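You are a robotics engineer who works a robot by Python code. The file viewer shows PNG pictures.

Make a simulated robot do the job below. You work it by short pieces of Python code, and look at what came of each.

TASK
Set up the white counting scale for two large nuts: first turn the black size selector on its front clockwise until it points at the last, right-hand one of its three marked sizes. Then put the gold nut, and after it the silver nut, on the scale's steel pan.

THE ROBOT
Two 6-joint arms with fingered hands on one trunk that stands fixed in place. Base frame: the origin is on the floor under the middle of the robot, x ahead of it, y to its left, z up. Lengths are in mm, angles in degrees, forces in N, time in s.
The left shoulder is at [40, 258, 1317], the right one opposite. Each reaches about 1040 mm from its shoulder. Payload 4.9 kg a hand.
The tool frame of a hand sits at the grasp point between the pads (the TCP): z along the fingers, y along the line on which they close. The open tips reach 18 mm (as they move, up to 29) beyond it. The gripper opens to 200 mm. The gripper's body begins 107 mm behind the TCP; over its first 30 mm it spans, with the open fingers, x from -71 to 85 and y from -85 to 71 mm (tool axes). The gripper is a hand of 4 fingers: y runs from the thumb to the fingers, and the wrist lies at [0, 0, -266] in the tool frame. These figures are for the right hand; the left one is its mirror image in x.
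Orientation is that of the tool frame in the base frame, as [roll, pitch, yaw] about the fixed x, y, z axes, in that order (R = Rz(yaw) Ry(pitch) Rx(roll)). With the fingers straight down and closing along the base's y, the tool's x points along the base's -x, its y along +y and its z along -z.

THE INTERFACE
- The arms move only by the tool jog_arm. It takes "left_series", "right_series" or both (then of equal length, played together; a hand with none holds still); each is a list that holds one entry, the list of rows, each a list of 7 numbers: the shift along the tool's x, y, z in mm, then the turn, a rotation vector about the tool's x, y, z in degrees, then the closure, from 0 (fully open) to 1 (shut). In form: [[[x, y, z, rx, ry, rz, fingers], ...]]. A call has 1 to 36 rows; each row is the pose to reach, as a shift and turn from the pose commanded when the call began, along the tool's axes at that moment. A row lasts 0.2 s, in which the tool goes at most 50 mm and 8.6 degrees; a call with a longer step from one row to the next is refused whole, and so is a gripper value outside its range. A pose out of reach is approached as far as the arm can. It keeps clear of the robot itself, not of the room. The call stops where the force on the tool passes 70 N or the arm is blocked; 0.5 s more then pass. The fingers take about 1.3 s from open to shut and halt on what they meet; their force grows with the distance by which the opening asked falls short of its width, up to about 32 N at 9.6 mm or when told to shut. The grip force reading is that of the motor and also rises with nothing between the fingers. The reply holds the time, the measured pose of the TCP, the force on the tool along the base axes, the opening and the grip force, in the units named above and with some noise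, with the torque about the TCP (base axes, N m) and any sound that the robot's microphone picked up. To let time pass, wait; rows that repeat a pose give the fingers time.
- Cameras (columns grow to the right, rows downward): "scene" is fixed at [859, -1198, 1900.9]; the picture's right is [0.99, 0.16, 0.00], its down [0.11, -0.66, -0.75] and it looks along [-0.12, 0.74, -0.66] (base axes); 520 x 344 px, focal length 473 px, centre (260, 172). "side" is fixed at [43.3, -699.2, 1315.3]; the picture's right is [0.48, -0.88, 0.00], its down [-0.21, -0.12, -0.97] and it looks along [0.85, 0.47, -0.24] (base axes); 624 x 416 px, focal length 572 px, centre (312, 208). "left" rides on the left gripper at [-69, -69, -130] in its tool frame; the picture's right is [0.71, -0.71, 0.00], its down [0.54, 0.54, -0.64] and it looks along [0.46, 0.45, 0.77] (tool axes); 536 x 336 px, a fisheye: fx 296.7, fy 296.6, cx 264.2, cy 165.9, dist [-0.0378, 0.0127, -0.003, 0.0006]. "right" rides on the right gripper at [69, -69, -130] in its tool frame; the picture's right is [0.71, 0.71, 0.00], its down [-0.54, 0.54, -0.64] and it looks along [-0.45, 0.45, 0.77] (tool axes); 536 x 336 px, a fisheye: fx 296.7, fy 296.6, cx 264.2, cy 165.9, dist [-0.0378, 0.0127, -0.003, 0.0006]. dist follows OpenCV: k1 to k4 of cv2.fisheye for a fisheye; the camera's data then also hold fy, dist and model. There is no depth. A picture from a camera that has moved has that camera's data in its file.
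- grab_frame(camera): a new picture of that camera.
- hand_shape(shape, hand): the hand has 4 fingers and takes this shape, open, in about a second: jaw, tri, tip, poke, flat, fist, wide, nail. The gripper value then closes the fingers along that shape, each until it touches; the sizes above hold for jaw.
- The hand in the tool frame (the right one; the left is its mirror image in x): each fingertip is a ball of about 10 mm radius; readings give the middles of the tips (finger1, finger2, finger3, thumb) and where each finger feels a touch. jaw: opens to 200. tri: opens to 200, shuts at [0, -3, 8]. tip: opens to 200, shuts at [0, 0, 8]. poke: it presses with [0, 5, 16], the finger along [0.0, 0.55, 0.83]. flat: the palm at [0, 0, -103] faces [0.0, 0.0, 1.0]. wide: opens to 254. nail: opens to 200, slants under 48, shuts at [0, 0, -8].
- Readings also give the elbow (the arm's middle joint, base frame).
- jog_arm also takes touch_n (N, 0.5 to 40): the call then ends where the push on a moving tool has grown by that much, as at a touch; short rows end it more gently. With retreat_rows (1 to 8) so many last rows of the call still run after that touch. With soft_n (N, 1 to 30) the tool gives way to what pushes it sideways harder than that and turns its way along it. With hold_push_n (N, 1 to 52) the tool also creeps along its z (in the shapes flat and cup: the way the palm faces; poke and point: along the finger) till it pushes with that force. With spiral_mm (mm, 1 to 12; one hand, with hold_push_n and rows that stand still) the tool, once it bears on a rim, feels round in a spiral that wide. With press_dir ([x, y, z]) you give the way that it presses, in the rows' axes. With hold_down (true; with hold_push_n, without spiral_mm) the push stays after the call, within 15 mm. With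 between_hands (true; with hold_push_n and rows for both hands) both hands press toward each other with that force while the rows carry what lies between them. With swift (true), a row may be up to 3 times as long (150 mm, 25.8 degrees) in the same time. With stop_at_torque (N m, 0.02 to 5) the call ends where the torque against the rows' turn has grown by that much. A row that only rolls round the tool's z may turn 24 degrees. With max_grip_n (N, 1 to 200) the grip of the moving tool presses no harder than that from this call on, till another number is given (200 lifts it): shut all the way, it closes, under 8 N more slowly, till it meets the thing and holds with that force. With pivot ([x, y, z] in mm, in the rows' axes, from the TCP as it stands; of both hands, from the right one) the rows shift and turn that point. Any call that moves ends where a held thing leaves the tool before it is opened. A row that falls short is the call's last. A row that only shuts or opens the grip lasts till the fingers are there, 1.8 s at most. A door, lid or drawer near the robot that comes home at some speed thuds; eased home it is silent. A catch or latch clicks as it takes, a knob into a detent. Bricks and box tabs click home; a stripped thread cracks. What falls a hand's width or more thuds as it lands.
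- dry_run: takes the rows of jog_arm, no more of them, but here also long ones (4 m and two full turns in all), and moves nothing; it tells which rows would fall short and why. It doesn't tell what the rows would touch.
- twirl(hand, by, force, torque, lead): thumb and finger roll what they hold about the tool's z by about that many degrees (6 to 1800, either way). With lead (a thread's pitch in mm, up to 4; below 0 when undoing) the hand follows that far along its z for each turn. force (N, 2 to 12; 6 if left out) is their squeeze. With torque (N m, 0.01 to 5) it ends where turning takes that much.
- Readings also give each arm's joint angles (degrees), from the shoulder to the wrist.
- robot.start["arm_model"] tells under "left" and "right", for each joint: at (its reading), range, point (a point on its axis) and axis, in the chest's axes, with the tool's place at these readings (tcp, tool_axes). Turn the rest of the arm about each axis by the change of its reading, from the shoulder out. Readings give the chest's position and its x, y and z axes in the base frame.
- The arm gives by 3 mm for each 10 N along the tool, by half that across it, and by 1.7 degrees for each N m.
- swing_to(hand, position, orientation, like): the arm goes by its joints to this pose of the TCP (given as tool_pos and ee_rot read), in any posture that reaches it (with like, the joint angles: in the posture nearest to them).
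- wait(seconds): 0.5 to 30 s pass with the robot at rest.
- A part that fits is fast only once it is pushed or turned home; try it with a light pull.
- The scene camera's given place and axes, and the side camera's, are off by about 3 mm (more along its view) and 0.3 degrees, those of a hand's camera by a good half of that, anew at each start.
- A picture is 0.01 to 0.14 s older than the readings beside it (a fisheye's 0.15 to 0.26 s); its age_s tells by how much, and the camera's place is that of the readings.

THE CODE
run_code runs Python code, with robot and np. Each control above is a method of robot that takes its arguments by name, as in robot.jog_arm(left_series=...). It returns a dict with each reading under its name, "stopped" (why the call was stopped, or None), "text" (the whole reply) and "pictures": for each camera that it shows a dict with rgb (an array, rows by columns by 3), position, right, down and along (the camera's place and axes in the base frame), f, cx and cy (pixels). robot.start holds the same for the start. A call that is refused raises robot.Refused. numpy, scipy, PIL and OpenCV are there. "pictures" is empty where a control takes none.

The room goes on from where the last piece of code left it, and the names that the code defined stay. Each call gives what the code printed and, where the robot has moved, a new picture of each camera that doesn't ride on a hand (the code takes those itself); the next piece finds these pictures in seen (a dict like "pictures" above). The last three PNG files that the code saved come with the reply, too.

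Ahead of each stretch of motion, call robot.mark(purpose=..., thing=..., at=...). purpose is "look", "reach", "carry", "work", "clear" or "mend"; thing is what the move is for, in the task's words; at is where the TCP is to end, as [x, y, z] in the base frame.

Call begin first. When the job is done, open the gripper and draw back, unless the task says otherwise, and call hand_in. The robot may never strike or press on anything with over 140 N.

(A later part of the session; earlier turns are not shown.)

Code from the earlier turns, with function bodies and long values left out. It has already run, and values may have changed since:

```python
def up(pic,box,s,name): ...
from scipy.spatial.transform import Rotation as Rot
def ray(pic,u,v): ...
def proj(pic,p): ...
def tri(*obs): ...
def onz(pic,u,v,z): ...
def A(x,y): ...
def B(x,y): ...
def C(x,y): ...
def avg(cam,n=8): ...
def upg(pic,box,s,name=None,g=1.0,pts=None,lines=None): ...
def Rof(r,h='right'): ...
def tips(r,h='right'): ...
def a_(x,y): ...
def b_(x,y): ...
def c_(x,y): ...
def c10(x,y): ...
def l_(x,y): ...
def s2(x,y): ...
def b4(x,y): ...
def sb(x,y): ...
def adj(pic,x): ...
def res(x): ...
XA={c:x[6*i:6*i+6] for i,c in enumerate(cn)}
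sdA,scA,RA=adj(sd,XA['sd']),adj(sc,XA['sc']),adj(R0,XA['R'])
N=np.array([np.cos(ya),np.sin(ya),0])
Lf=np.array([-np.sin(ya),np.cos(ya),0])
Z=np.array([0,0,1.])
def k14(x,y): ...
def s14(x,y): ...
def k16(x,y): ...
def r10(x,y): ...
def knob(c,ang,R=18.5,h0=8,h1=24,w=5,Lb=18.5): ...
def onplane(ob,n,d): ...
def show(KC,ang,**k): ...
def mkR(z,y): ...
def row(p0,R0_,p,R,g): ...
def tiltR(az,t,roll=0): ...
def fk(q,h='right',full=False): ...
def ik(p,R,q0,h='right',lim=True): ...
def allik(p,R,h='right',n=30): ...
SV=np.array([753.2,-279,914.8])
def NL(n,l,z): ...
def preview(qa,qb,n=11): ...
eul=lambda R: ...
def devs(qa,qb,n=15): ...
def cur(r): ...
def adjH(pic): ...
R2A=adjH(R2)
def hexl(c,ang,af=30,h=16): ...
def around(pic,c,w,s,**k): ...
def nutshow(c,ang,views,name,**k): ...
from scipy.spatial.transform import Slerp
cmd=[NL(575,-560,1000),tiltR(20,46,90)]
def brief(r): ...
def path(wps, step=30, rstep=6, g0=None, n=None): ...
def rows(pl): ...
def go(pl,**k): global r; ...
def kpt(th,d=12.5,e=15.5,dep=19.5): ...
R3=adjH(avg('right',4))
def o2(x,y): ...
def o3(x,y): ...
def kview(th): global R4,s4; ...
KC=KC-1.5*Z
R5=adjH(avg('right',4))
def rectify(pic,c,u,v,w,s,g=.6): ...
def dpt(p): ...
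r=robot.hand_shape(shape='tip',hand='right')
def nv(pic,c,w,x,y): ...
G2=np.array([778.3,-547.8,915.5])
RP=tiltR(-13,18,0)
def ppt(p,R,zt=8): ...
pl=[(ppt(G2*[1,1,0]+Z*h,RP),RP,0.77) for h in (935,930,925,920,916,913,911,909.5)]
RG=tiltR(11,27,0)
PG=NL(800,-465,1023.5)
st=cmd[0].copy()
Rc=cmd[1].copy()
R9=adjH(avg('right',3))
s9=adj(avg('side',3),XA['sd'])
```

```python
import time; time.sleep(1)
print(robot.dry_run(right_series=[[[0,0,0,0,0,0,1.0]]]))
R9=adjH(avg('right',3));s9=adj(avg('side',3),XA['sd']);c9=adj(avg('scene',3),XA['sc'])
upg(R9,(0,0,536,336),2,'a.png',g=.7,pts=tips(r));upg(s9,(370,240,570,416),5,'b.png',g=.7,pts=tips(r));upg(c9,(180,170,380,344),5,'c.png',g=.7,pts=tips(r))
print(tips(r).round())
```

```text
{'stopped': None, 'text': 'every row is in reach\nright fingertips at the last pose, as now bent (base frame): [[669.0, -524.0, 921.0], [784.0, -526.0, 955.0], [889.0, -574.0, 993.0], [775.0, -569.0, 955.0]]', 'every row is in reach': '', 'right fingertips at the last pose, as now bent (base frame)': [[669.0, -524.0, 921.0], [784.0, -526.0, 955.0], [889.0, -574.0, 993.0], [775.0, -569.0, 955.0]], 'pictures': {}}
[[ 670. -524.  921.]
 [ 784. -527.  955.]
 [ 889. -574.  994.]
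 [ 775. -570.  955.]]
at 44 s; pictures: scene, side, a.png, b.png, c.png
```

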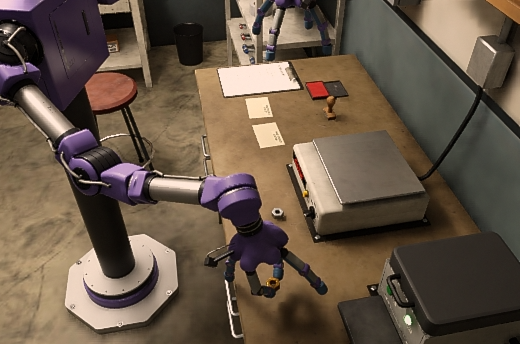

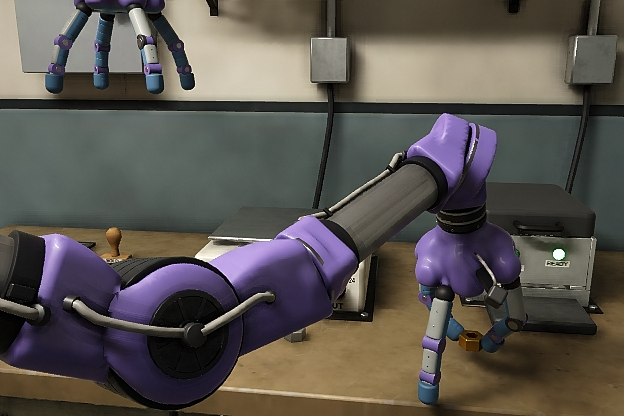

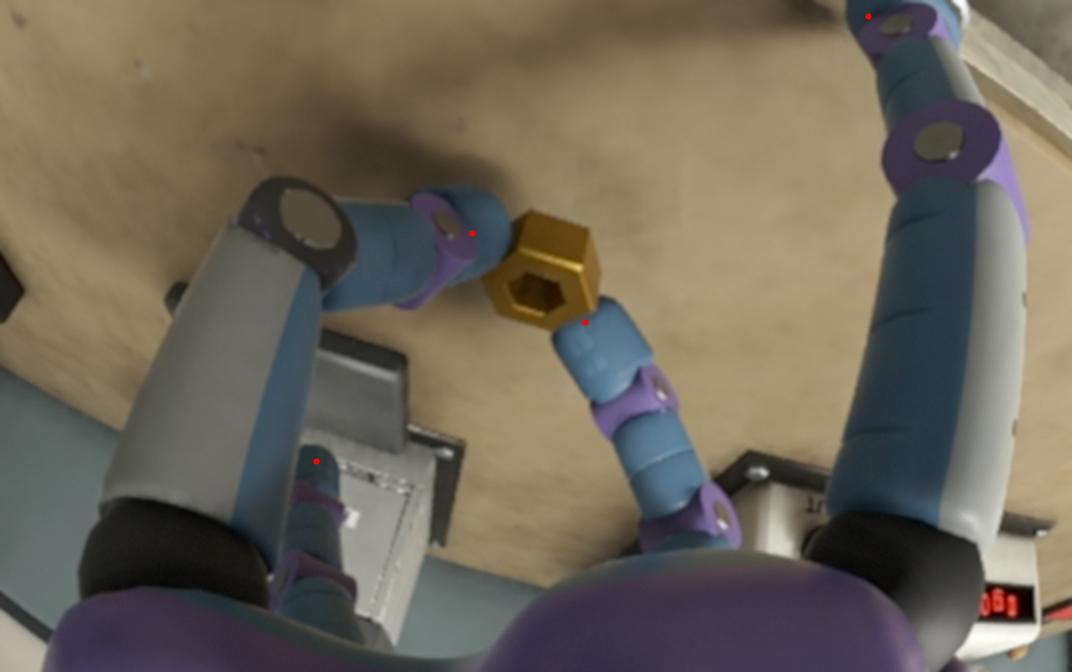

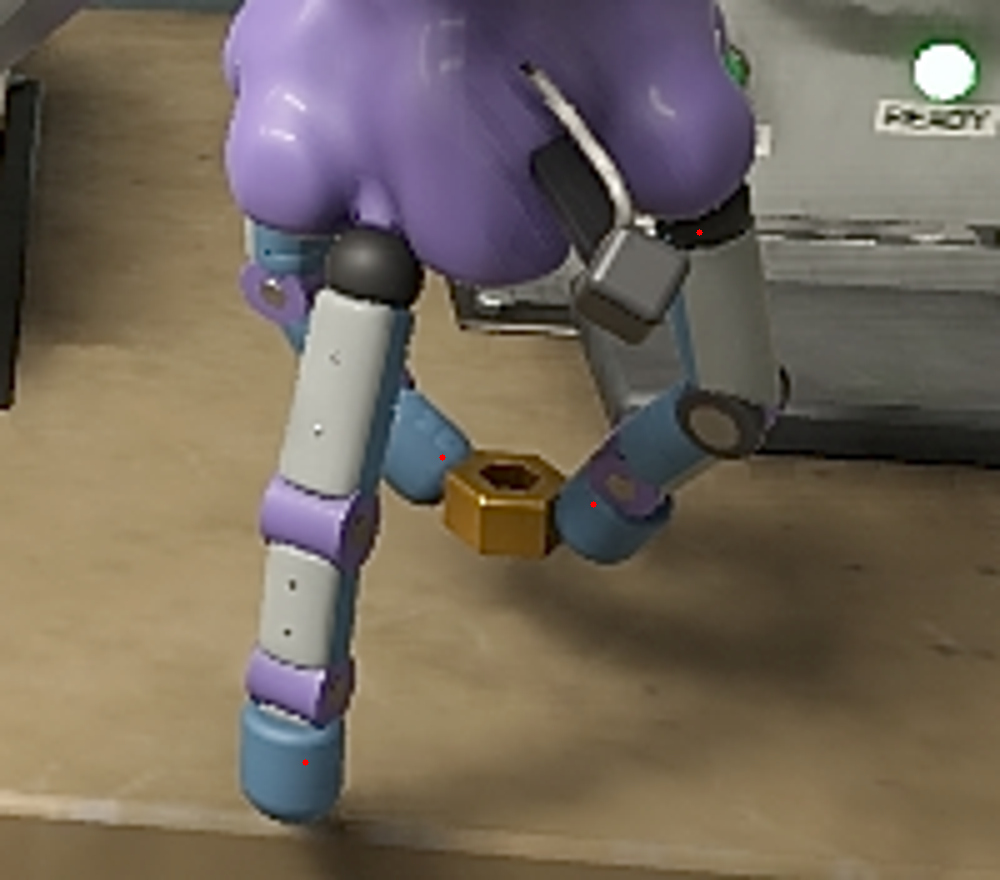

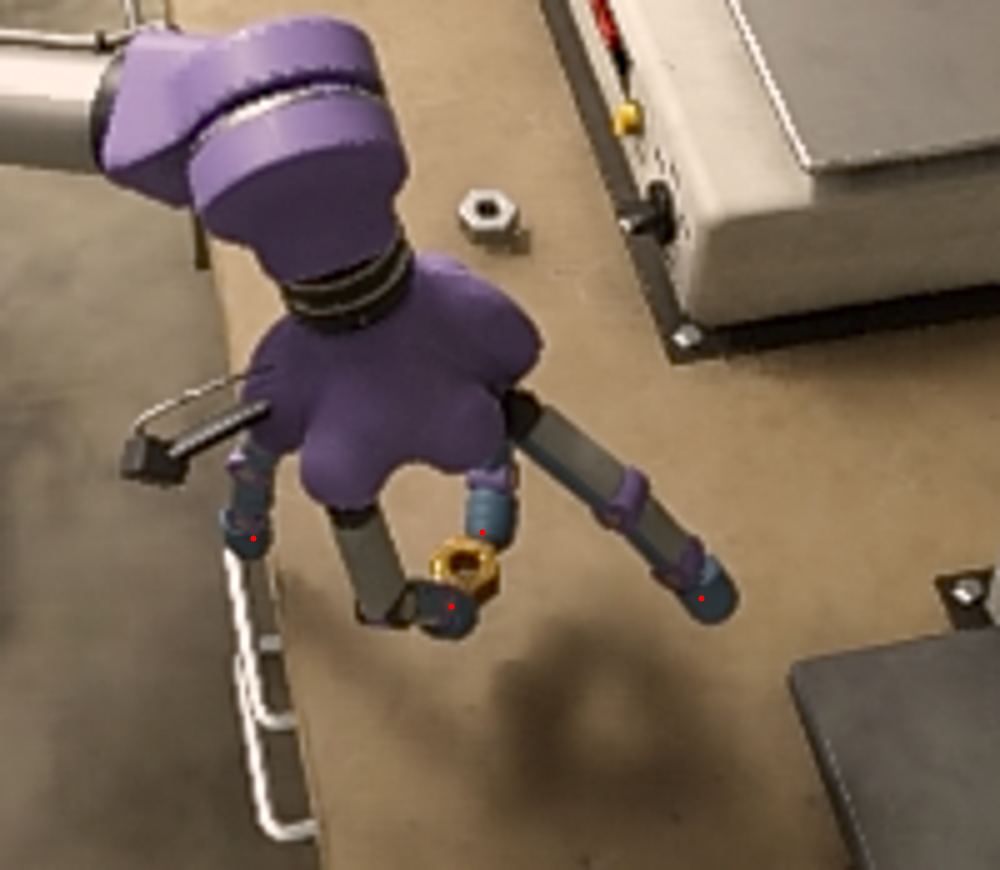

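```python
RG=tiltR(12,26,0)
H=NL(785,-460,1078)
sl=Slerp([0,1],Rot.from_matrix([cmd[1],RG]))
pl=path([(NL(570,-715,1030),sl(.3).as_matrix(),1.0),(NL(670,-570,1088),sl(.7).as_matrix(),1.0),(ppt(H,RG),RG,1.0)],step=32)
print(len(pl),robot.dry_run(right_series=[rows(pl)])['text'])
for p,R,g in pl[::2]:
    ks=[p+R@np.array(k) for k in ([118,0,4.5],[0,0,18],[-146,0,-13])]
    print([(round(k@N),round(k@Lf),round(k[2])) for k in ks])
robot.mark(purpose='carry',thing='gold nut',at=[float(v) for v in ppt(NL(790,-460,1023.5),RG)])
go(pl,max_grip_n=5)
print([(round(t@N),round(t@Lf),round(t[2],1)) for t in tips(r)])
R9=adjH(avg('right',3));s9=adj(avg('side',3),XA['sd']);c9=adj(avg('scene',3),XA['sc'])
SL=[[NL(758.7,-338.8,1011),NL(758.7,-617.6,1011),NL(992,-617.6,1011),NL(992,-338.8,1011),NL(758.7,-338.8,1011)],[NL(695.5,l,1000) for l in np.linspace(-340,-617,8)]]
upg(R9,(0,0,536,336),2,'a.png',g=.7,pts=tips(r),lines=[[NL(758.7,l,1011) for l in np.linspace(-340,-617,12)],SL[1]]);upg(c9,(240,60,440,240),5,'c.png',g=.7,pts=tips(r),lines=SL)
```

```text
20 every row is in reach
right fingertips at the last pose, as now bent (base frame): [[791.0, -181.0, 1030.0], [892.0, -136.0, 1080.0], [1000.0, -137.0, 1134.0], [901.0, -179.0, 1080.0]]
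[(448, -716, 932), (547, -778, 957), (656, -845, 1033)]
[(456, -698, 956), (557, -755, 982), (668, -818, 1060)]
[(468, -675, 979), (571, -727, 1007), (684, -783, 1086)]
[(486, -644, 999), (591, -691, 1029), (706, -741, 1111)]
[(513, -606, 1020), (620, -647, 1052), (736, -691, 1135)]
[(546, -565, 1034), (654, -600, 1068), (771, -638, 1154)]
[(579, -529, 1036), (689, -558, 1072), (805, -590, 1159)]
[(611, -498, 1034), (722, -523, 1071), (838, -550, 1160)]
[(641, -474, 1033), (751, -495, 1071), (868, -517, 1161)]
[(666, -453, 1031), (777, -471, 1070), (893, -490, 1161)]
{'stopped': None, 'time_s': 48.1, 'tool_pos': [893.6, -160.2, 1086.5], 'ee_rot': [179.5, 25.9, -168.2], 'ft_force': [0.4, 0.6, -0.7], 'wrist_torque': [-0.05, 0.0, 0.03], 'gripper_width': 27.3, 'gripper_force': 4.6, 'shape': 'tip', 'fingertips': [[121.5, 0.3, 2.5], [0.2, 24.0, 8.3], [-120.3, -0.2, 4.3], [-0.2, -21.3, 7.6]], 'touch': [None, [0.1, 16.0, 7.8], None, [0.1, -14.1, 7.5]], 'joint angles': [69.0, -6.0, 0.0, 41.7, 33.3, -102.7, -64.6], 'elbow': [397.7, -218.1, 1217.7]}
["right joints allow a turn about the tool's z of: [230.0, -100.0]"]
err [ 0.9 -2.   1.3]
[(675, -445, np.float64(1031.2)), (789, -438, np.float64(1079.1)), (891, -478, np.float64(1135.2)), (782, -483, np.float64(1079.6))]
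at 48 s; pictures: scene, side, a.png, c.png
```

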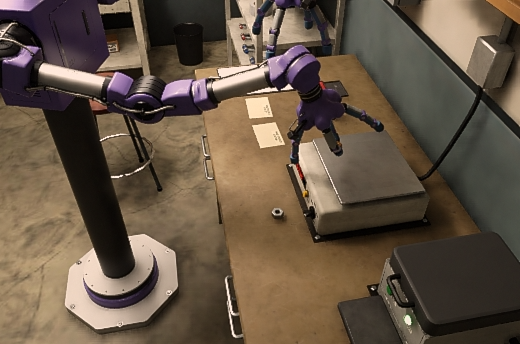

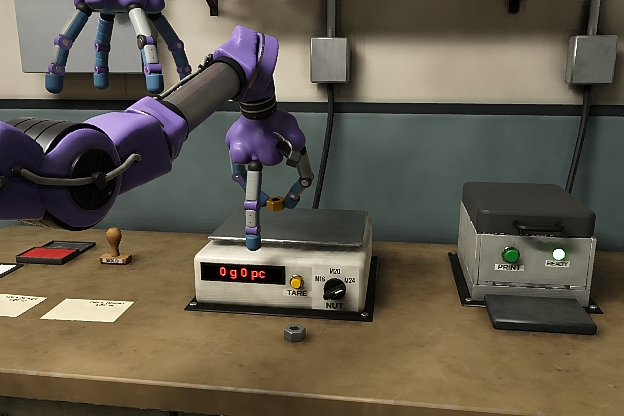

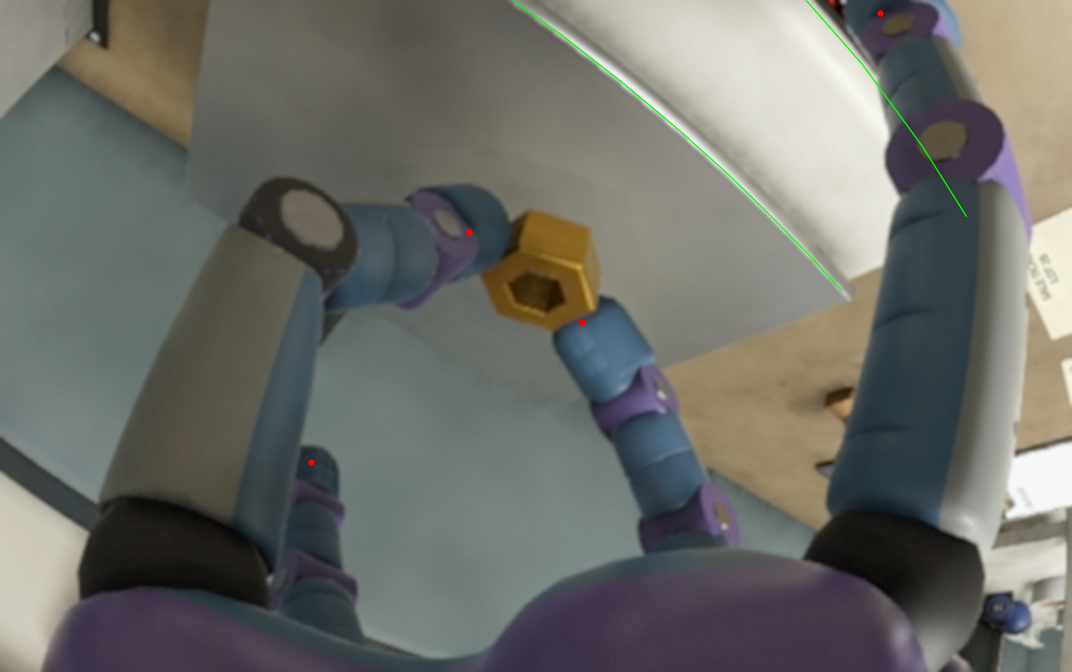

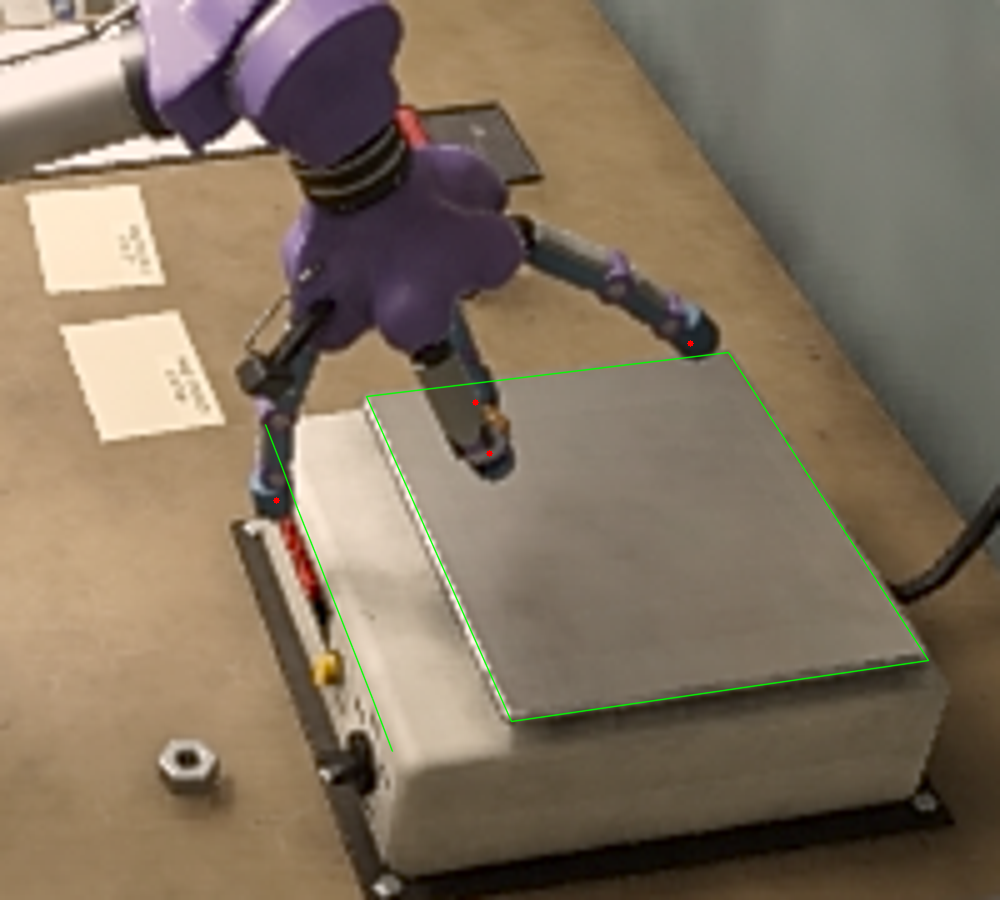

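```python
RG=tiltR(13,25,0)
sl=Slerp([0,1],Rot.from_matrix([cmd[1],RG]))
pl=[(ppt(NL(785+3*s,-460,h),sl(s).as_matrix()),sl(s).as_matrix(),1.0) for s,h in ((.2,1072),(.5,1060),(.8,1047),(1,1038))]
go(pl)
print([(round(t@N,1),round(t@Lf),round(t[2],1)) for t in tips(r)])
pl=[(ppt(NL(788,-460,h),RG),RG,1.0) for h in (1033,1029,1026,1023.5,1021.5,1019.5)]
go(pl,touch_n=2.5)
print([(round(t@N,1),round(t@Lf),round(t[2],1)) for t in tips(r)])
R9=adjH(avg('right',3));s9=adj(avg('side',3),XA['sd']);c9=adj(avg('scene',3),XA['sc'])
upg(R9,(120,0,480,240),3,'a.png',g=.8);upg(s9,(185,180,385,330),5,'b.png',g=.8);upg(c9,(270,110,390,230),7,'c.png',g=.7)
```

```text
{'stopped': None, 'time_s': 49.4, 'tool_pos': [896.5, -158.4, 1046.7], 'ee_rot': [179.8, 25.0, -167.2], 'ft_force': [0.0, 0.5, -1.1], 'wrist_torque': [-0.02, 0.02, -0.02], 'gripper_width': 27.3, 'gripper_force': 5.3, 'shape': 'tip', 'fingertips': [[121.5, 0.3, 2.5], [0.2, 24.0, 8.3], [-120.3, -0.2, 4.3], [-0.2, -21.3, 7.6]], 'touch': [None, [-0.1, 15.8, 7.4], None, [0.0, -14.0, 7.7]], 'joint angles': [68.4, -5.9, 0.0, 37.3, 30.9, -97.3, -68.1], 'elbow': [396.6, -219.6, 1210.5]}
["right joints allow a turn about the tool's z of: [240.0, -100.0]"]
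err [ 0.9 -1.2  1.4]
[(np.float64(677.0), -446, np.float64(993.1)), (np.float64(791.5), -438, np.float64(1039.2)), (np.float64(894.9), -476, np.float64(1093.6)), (np.float64(785.6), -482, np.float64(1039.8))]
{'stopped': "stopped in row 5 (right hand): the force on the tool changed by as much as was asked; the commanded pose now lies on the row's line, as far along as the tool got", 'time_s': 50.9, 'tool_pos': [895.7, -157.6, 1035.6], 'ee_rot': [179.9, 24.8, -167.1], 'ft_force': [0.4, -0.6, 0.0], 'wrist_torque': [-0.06, -0.04, -0.01], 'gripper_width': 27.5, 'gripper_force': 5.3, 'shape': 'tip', 'fingertips': [[121.5, 0.3, 2.5], [0.2, 24.0, 8.3], [-120.3, -0.2, 4.3], [0.2, -21.8, 7.4]], 'touch': [None, [-0.4, 16.6, 7.9], None, [1.2, -15.0, 10.0]], 'joint angles': [67.8, -6.1, 0.0, 36.8, 30.1, -95.9, -68.7], 'elbow': [397.9, -220.2, 1207.1]}
["right joints allow a turn about the tool's z of: [240.0, -100.0]", "stopped in row 5 (right hand): the force on the tool changed by as much as was asked; the commanded pose now lies on the row's line, as far along as the tool got"]
err [ 0.1 -0.4  8.8]
[(np.float64(676.3), -445, np.float64(982.4)), (np.float64(791.0), -437, np.float64(1028.0)), (np.float64(894.6), -475, np.float64(1082.2)), (np.float64(784.7), -482, np.float64(1028.8))]
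at 51 s; pictures: scene, side, a.png, b.png, c.png
```

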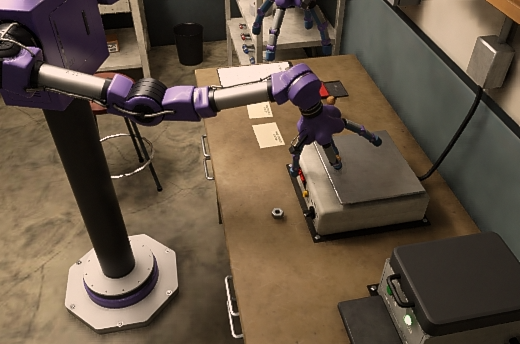

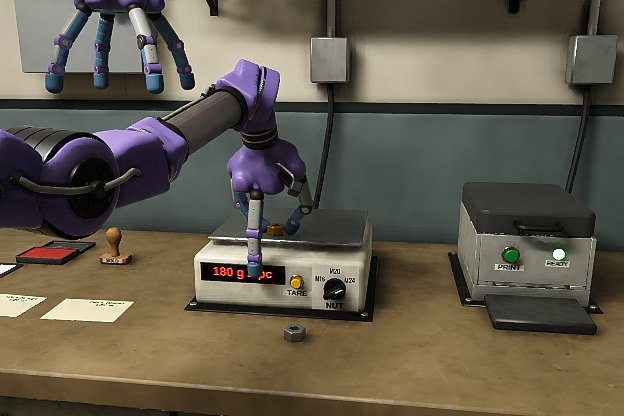

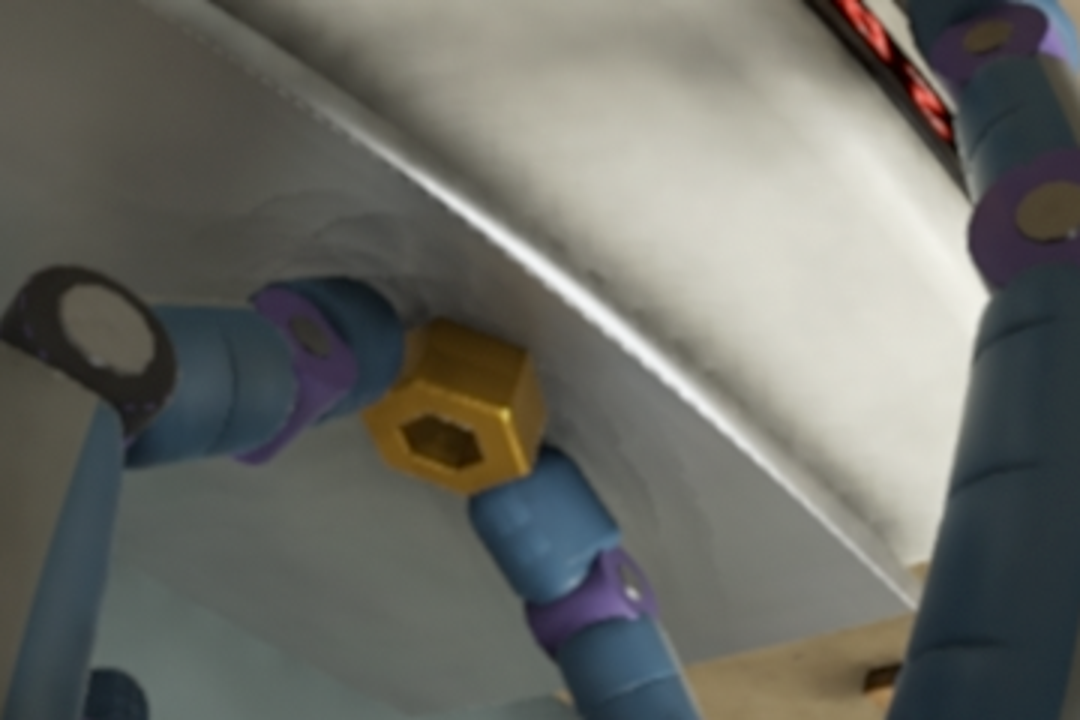

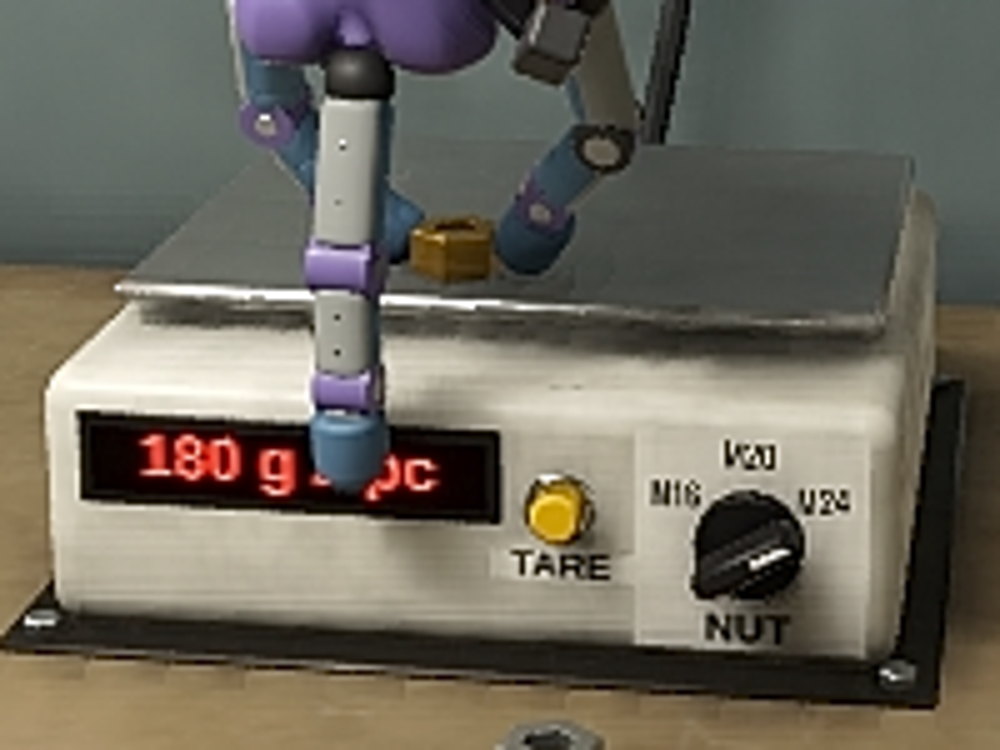

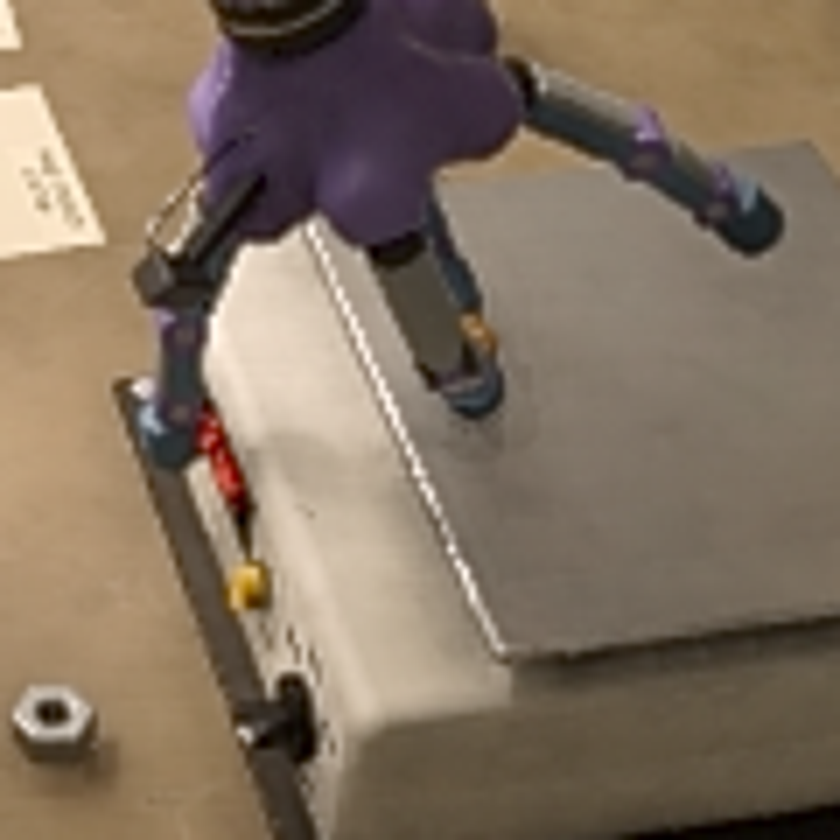

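```python
# knuckle geometry at 47 mm opening, from the earlier side picture
pT=np.array([777.9,-547.8,919.7]);RT=Rot.from_euler('xyz',[-179.7,18.1,167.4],degrees=True).as_matrix()
for n,(x,y) in {'thumbK':(742,581),'f2K':(246,420),'thumbD':(648,636)}.items():
    p=onplane((sdA,370+x/5-.5,240+y/5-.5),RT[:,0],RT[:,0]@pT+11);print(n,(RT.T@(p-pT)).round(1))
p,e=tri((R2A,686/2-.5,155/2-.5),(R5,150+858/4-.5,20+84/4-.5),(sdA,180+576/5-.5,190+467/5-.5),(scA,250+268/5-.5,120+370/5-.5));print('tare cap',round(p@N,1),round(p@Lf,1),p[2],e)
p,e=tri((R2A,245+(0+0)/8-.5+0,0),(R2A,0,0)) if False else (0,0)
def hv(pic,c,w,x,y): return nv(pic,c,w,x,y)
p,e=tri(hv(sdA,SV,15,187,122),hv(scA,SV,10,549-360,159),hv(R2A,SV,30,947-720,233),hv(R3,SV,60,1310-1080,250));print('silver',p,e,p@N,p@Lf)
SV2=p
nutshow(SV2,-20,[(sdA,15),(scA,10),(R2A,30),(R3,60)],'b.png',af=28.5)
```

```text
thumbK [ 11.  -73.8 -47.2]
f2K [ 11.   69.3 -46.7]
thumbD [ 11.  -47.3 -16.7]
tare cap 685.2 -513.1 961.2 [1.6, 1.0, 2.0, 0.4]
silver [ 753.5 -279.4  916.5] [1.5, 1.0, 0.5, 1.8] 608.850949060425 -524.5256255210222
at 51 s; pictures: b.png
```

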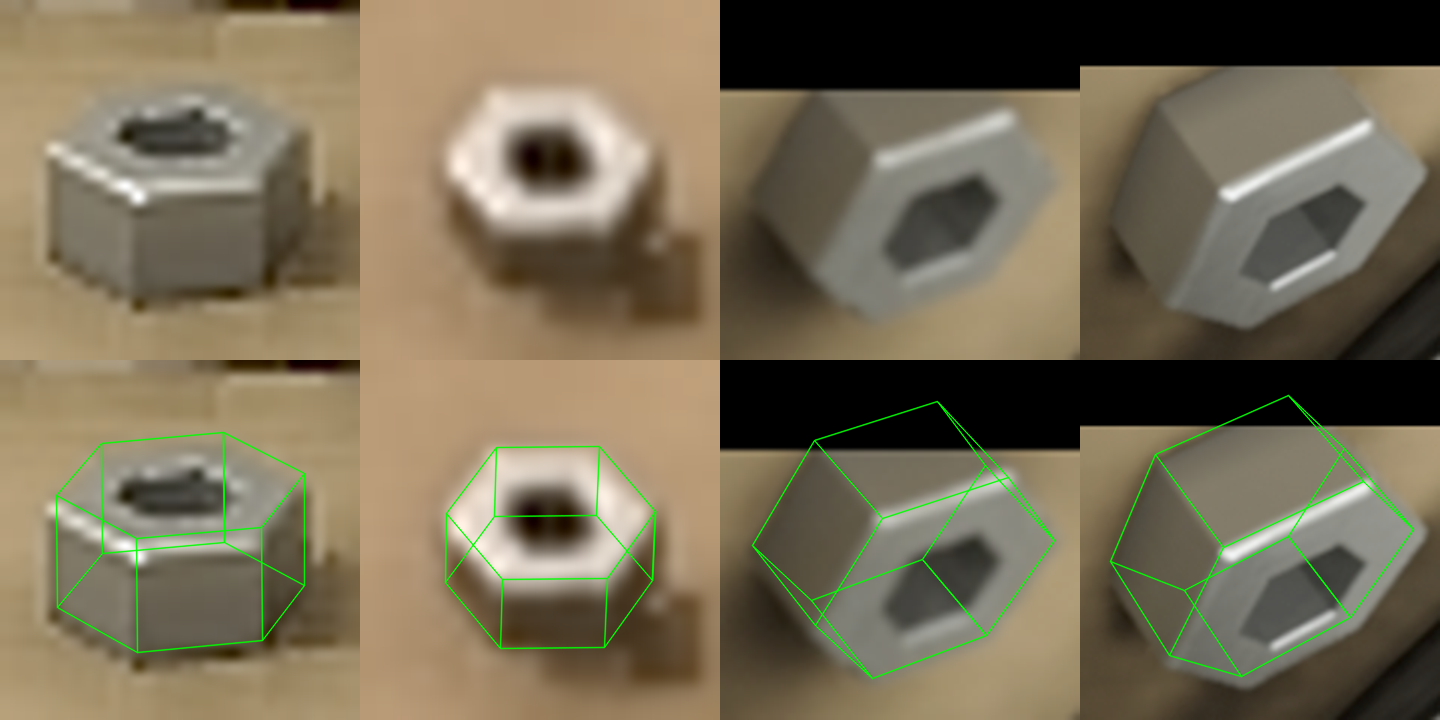

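```python
def seg(a,b,n=6): return [np.array(a,float)+(np.array(b,float)-np.array(a,float))*s for s in np.linspace(0,1,n)]
def handpts(w,spare):
    t=w/2+10;k=48+w/2;P_=[]
    for sg in (1,-1):
        P_+=[(p,12.5) for p in seg([0,sg*(t+2),6],[0,sg*(t+14),-17],3)+seg([0,sg*(t+14),-17],[0,sg*k,-47])+seg([0,sg*k,-47],[0,sg*58,-109])]
        P_+=[(np.array([x,sg*k,-47.]),9.5) for x in (-7,7)]
        for sp in spare:
            kn,tp=([108,0,-70],[147,0,-15]) if sp=='out' else ([93,0,-58],[121,0,2])
            P_+=[(p*[sg,1,1],12.5) for p in seg([58,0,-109],kn)+seg(kn,tp,8)]
    P_+=[(np.array([0,0,-136.]),72),(np.array([72,-72,-133.]),25)]
    return P_
BOX={'body':([695,-618,900],[1000,-335,1002]),'pan':([758,-618,1000],[995,-338,1015]),'tare':([684.5,-522,952],[696,-504,970]),'knob':([667,-596,934],[696,-560,970]),'plate':([684,-643,899],[1010,-312,905]),'gold':([771,-478,1014],[806,-442,1031])}
M3=np.array([N,Lf,Z])
def clear(pl,w,spare=('out','in')):
    hp=handpts(w,spare);pp=np.array([h[0] for h in hp]);rr=np.array([h[1] for h in hp]);out={}
    for p,R,g in pl:
        q=(p+pp@R.T)@M3.T
        for k,(lo,hi) in BOX.items():
            d=(np.linalg.norm(np.maximum(0,np.maximum(lo-q,q-hi)),axis=1)-rr).min();out[k]=min(out.get(k,999),round(float(d),1))
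    return out
SVp=np.array([753.5,-279.3,0])
for az in (40,46,50,54,58):
    RS=tiltR(az,0,90);print(az,clear([(ppt(SVp+Z*h,RS),RS,0) for h in range(912,1060,6)],42))
RS=tiltR(51,0,90);print(ik(ppt(SVp+Z*912,RS),RS,r['right_joint angles']),ik(ppt(SVp+Z*1050,RS),RS,r['right_joint angles']))
```

```text
40 {'body': 8.6, 'pan': 71.6, 'tare': -1.5, 'knob': 19.8, 'plate': 24.4, 'gold': 87.4}
46 {'body': 11.4, 'pan': 74.4, 'tare': 1.3, 'knob': 10.2, 'plate': 13.8, 'gold': 88.8}
50 {'body': 13.2, 'pan': 71.3, 'tare': 4.8, 'knob': 3.8, 'plate': 7.6, 'gold': 90.4}
54 {'body': 7.5, 'pan': 61.2, 'tare': 9.1, 'knob': -2.3, 'plate': 2.8, 'gold': 92.2}
58 {'body': -1.2, 'pan': 51.2, 'tare': 13.7, 'knob': -7.2, 'plate': 0.6, 'gold': 94.1}
(array([  53.56573849,    1.85312974,    0.        ,   50.32362035,
         48.70891566, -130.8626515 ,   -4.65353979]), np.float64(4.285218747002647e-12)) (array([  62.02483048,    1.9269737 ,    0.        ,   55.15814468,
         72.15449683, -160.60559733,   18.89189681]), np.float64(5.886043441064063e-13))
at 51 s; pictures: none, as the robot has not moved
```

```python
RS=tiltR(50,2,90)
SP=SVp+(-1.5*RS[:,1]+1.5*np.array([-np.sin(np.radians(50)),np.cos(np.radians(50)),0]))*[1,1,0]
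print(clear([(ppt(SP+Z*h,RS),RS,0) for h in range(912,960,4)],42))
def leanR(yaz,laz,t): # y line at azimuth yaz, whole hand leaned by t toward azimuth laz
    a=np.radians(laz);ax=np.array([np.sin(a),-np.cos(a),0])
    return Rot.from_rotvec(ax*np.radians(t)).as_matrix()@tiltR(yaz,0,90)
print(np.abs(leanR(103,13,25)-RG).max())
g=0.79
Rs=[RG,leanR(92,15,23),leanR(62,25,14),leanR(50,40,7),RS]
Ps=[NL(787,-460,1052),NL(745,-478,1082),NL(640,-512,1058),SP+Z*990-N*3,SP+Z*942]
pl=path([(ppt(p,R),R,g) for p,R in zip(Ps,Rs)],step=30)
print(len(pl),clear(pl[2:],42,('out',)),clear(pl[:6],42,('in',)),robot.dry_run(right_series=[rows(pl)])['text'])
q=np.array(r['right_joint angles'])
for p,R,_ in pl[::3]:
    q,e=ik(p,R,q);print(q.round(),round(e,1))
```

```text
{'body': 16.9, 'pan': 75.8, 'tare': 7.9, 'knob': 6.7, 'plate': 9.4, 'gold': 94.1}
2.498001805406602e-16
17 {'body': 16.9, 'pan': 43.1, 'tare': 20.9, 'knob': 33.2, 'plate': 48.4, 'gold': 30.6} {'body': 6.3, 'pan': 19.1, 'tare': 53.4, 'knob': 104.9, 'plate': 82.0, 'gold': 8.9} every row is in reach
right fingertips at the last pose, as now bent (base frame): [[659.0, -202.0, 946.0], [767.0, -261.0, 942.0], [844.0, -358.0, 945.0], [738.0, -296.0, 940.0]]
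[ 68.  -6.   0.  38.  31. -98. -68.] 0.0
[  66.   -4.    0.   49.   39. -112.  -54.] 0.0
[  61.   -2.    0.   59.   49. -127.  -33.] 0.0
[  57.    2.    0.   66.   62. -140.   -9.] 0.0
[  52.    4.    0.   67.   67. -147.    6.] 0.0
[  52.    3.    0.   59.   59. -140.    3.] 0.0
at 51 s; pictures: scene, side
```

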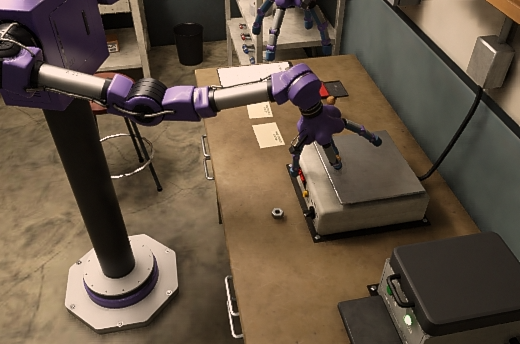

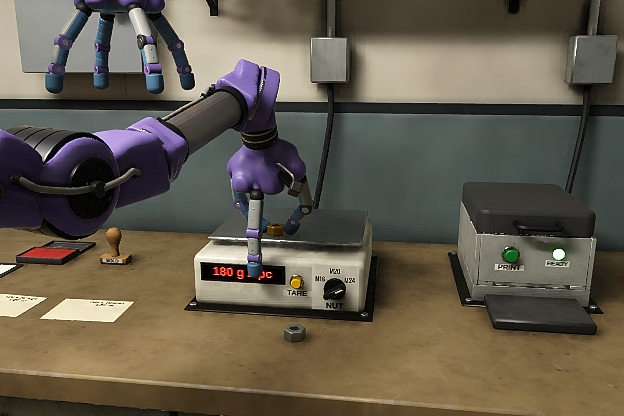

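```python
robot.mark(purpose='clear',thing='gold nut',at=[float(v) for v in ppt(Ps[0],RG)])
go([(cmd[0].copy(),cmd[1].copy(),g)])
if r['right_gripper_width']>36:
    pl=path([(ppt(p,R),R,g) for p,R in zip(Ps,Rs)],step=30)
    robot.mark(purpose='reach',thing='silver nut',at=[float(v) for v in ppt(SP+Z*912,RS)])
    go(pl)
    print([(round(t@N,1),round(t@Lf),round(t[2],1)) for t in tips(r)])
R9=adjH(avg('right',3));s9=adj(avg('side',3),XA['sd']);c9=adj(avg('scene',3),XA['sc'])
SV2=SVp+Z*916
upg(R9,(0,0,536,336),2,'a.png',g=.8,lines=hexl(SV2,-20,af=29),pts=tips(r));upg(s9,(185,200,405,370),5,'b.png',g=.8,pts=tips(r));upg(c9,(230,130,370,260),7,'c.png',g=.7,pts=tips(r))
```

```text
{'stopped': None, 'time_s': 52.2, 'tool_pos': [895.7, -157.6, 1035.3], 'ee_rot': [179.8, 25.0, -167.1], 'ft_force': [-0.7, 0.3, 0.9], 'mean force': [0.12, 0.04, 0.5], 'wrist_torque': [0.03, 0.02, 0.01], 'gripper_width': 47.4, 'gripper_force': 4.4, 'shape': 'tip', 'fingertips': [[143.4, -0.4, -12.1], [0.1, 28.4, 6.8], [-143.4, 0.4, -12.3], [-0.4, -31.1, 6.7]], 'joint angles': [67.8, -6.0, 0.0, 36.8, 30.1, -95.9, -68.7], 'elbow': [397.9, -220.2, 1207.1]}
["right joints allow a turn about the tool's z of: [240.0, -100.0]"]
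err [ 0.   0.  -0.3]
{'stopped': None, 'time_s': 56.1, 'tool_pos': [750.9, -281.6, 949.2], 'ee_rot': [177.7, -0.2, 139.7], 'ft_force': [0.1, -0.3, 0.1], 'wrist_torque': [-0.02, -0.01, -0.01], 'gripper_width': 42.7, 'gripper_force': 0.0, 'shape': 'tip', 'fingertips': [[147.1, 0.3, -12.8], [-0.2, 30.5, 8.2], [-140.5, -0.3, -8.1], [-0.3, -31.6, 7.8]], 'joint angles': [53.1, 2.8, 0.0, 55.6, 55.6, -137.1, 0.9], 'elbow': [357.7, -274.7, 1120.6]}
["right joints allow a turn about the tool's z of: [170.0, -170.0]"]
err [-0.3 -1.9 -0.8]
[(np.float64(533.5), -398, np.float64(962.5)), (np.float64(632.6), -511, np.float64(942.2)), (np.float64(673.9), -649, np.float64(956.8)), (np.float64(578.5), -541, np.float64(940.1))]
at 56 s; pictures: scene, side, a.png, b.png, c.png
```

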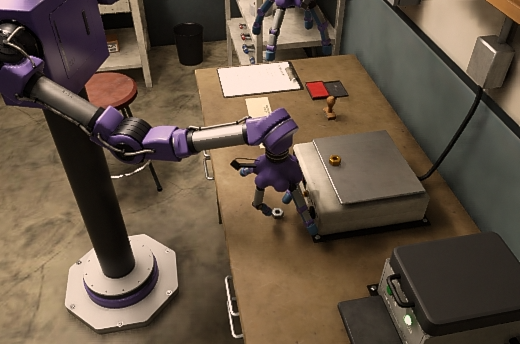

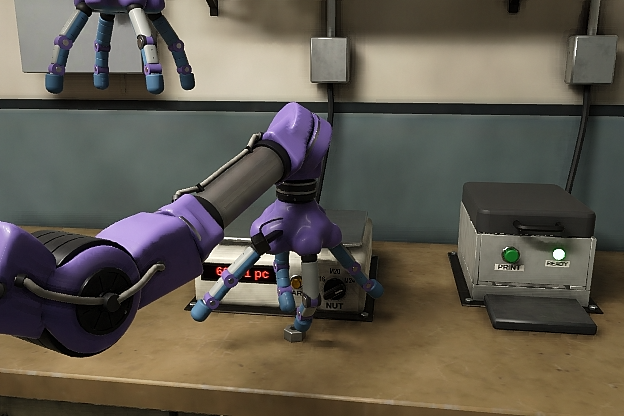

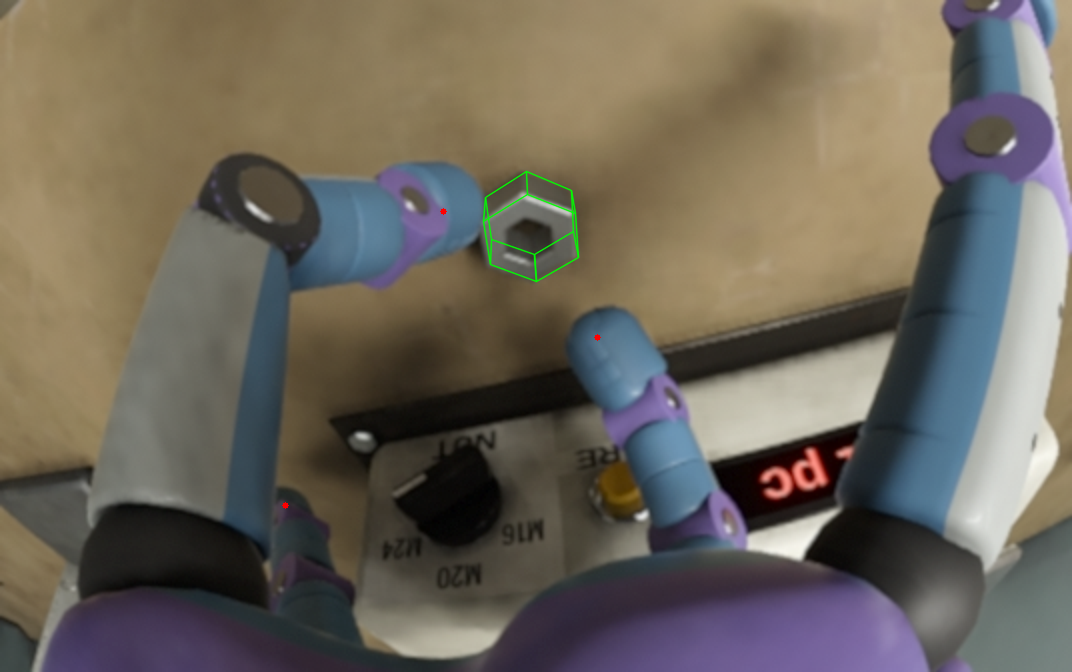

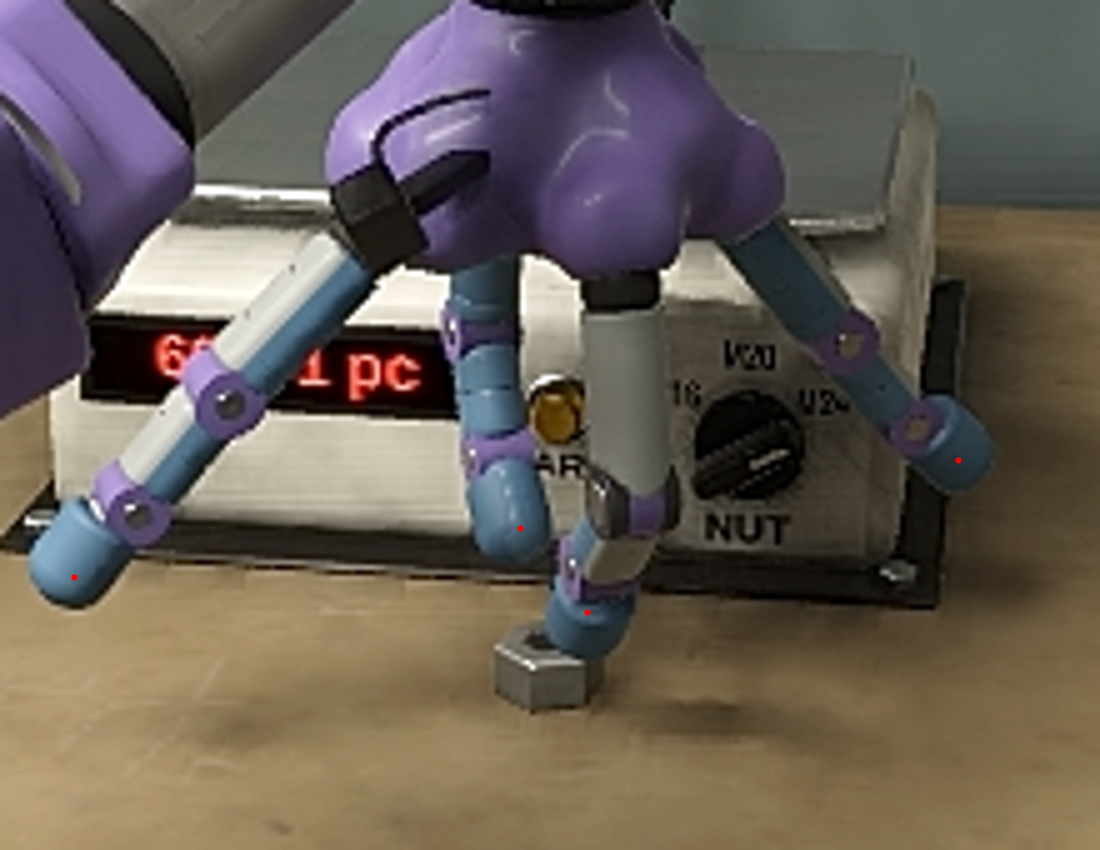

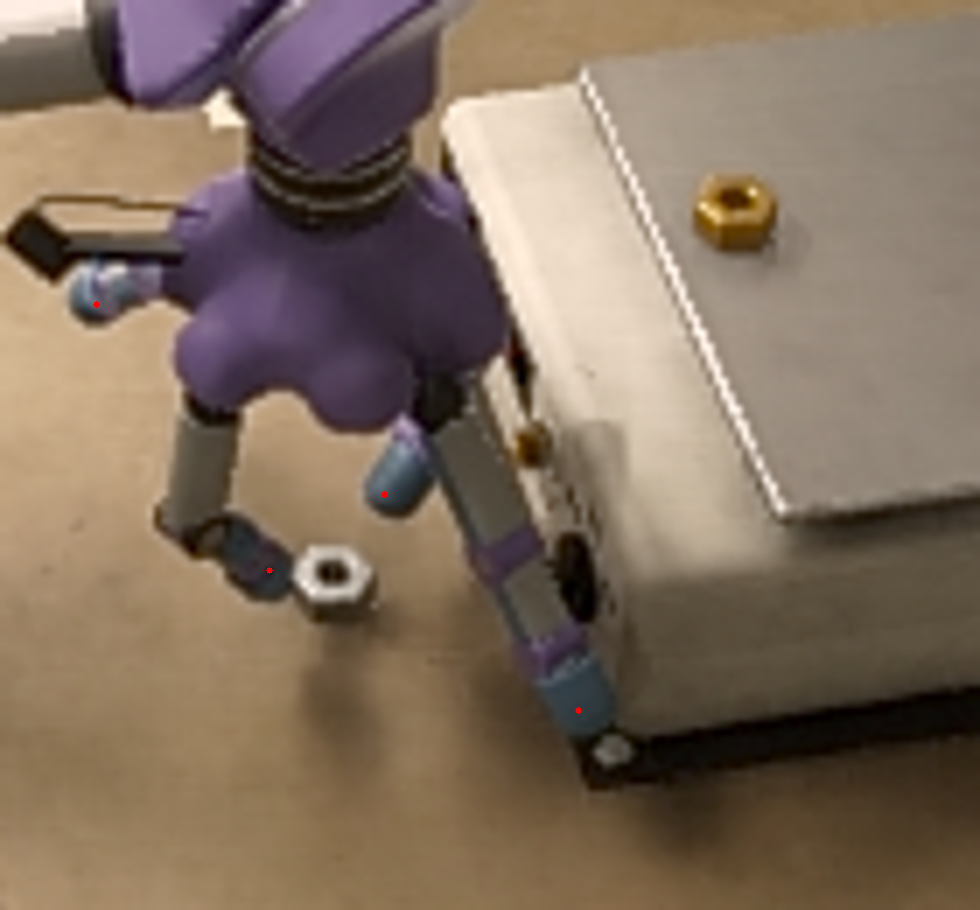

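```python
SP2=SP+[0.5,1.0,0]
pl=[(ppt(SP2+Z*h,RS),RS,g) for h in (937,932,927,922,918,915,913,911.5)]
go(pl,touch_n=2)
print([(round(t@N,1),round(t@Lf),round(t[2],1)) for t in tips(r)])
R9=adjH(avg('right',3));s9=adj(avg('side',3),XA['sd']);c9=adj(avg('scene',3),XA['sc'])
upg(R9,(0,0,536,336),2,'a.png',g=.8,lines=hexl(SV2,-20,af=29),pts=tips(r));upg(s9,(185,200,405,370),5,'b.png',g=.8,pts=tips(r));upg(c9,(230,130,370,260),7,'c.png',g=.7,pts=tips(r))
```

```text
{'stopped': "stopped in row 8 (right hand): the force on the tool changed by as much as was asked; the commanded pose now lies on the row's line, as far along as the tool got", 'time_s': 58.3, 'tool_pos': [751.6, -278.7, 920.3], 'ee_rot': [177.8, -0.1, 139.7], 'ft_force': [0.5, 0.4, 1.7], 'wrist_torque': [-0.05, 0.06, -0.01], 'gripper_width': 41.0, 'gripper_force': 0.0, 'shape': 'tip', 'fingertips': [[147.1, 0.3, -12.8], [-0.2, 30.5, 8.2], [-140.5, -0.3, -8.1], [0.3, -30.0, 8.0]], 'touch': [None, None, None, [-1.4, -32.1, 20.6]], 'joint angles': [51.7, 2.6, 0.0, 53.8, 51.4, -131.3, -3.1], 'elbow': [352.2, -274.0, 1113.6]}
["right joints allow a turn about the tool's z of: [170.0, -160.0]", "stopped in row 8 (right hand): the force on the tool changed by as much as was asked; the commanded pose now lies on the row's line, as far along as the tool got"]
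err [-0.1 -0.   0.8]
[(np.float64(535.2), -395, np.float64(933.4)), (np.float64(634.3), -508, np.float64(913.3)), (np.float64(675.5), -646, np.float64(928.1)), (np.float64(581.3), -537, np.float64(911.2))]
at 58 s; pictures: scene, side, a.png, b.png, c.png
```

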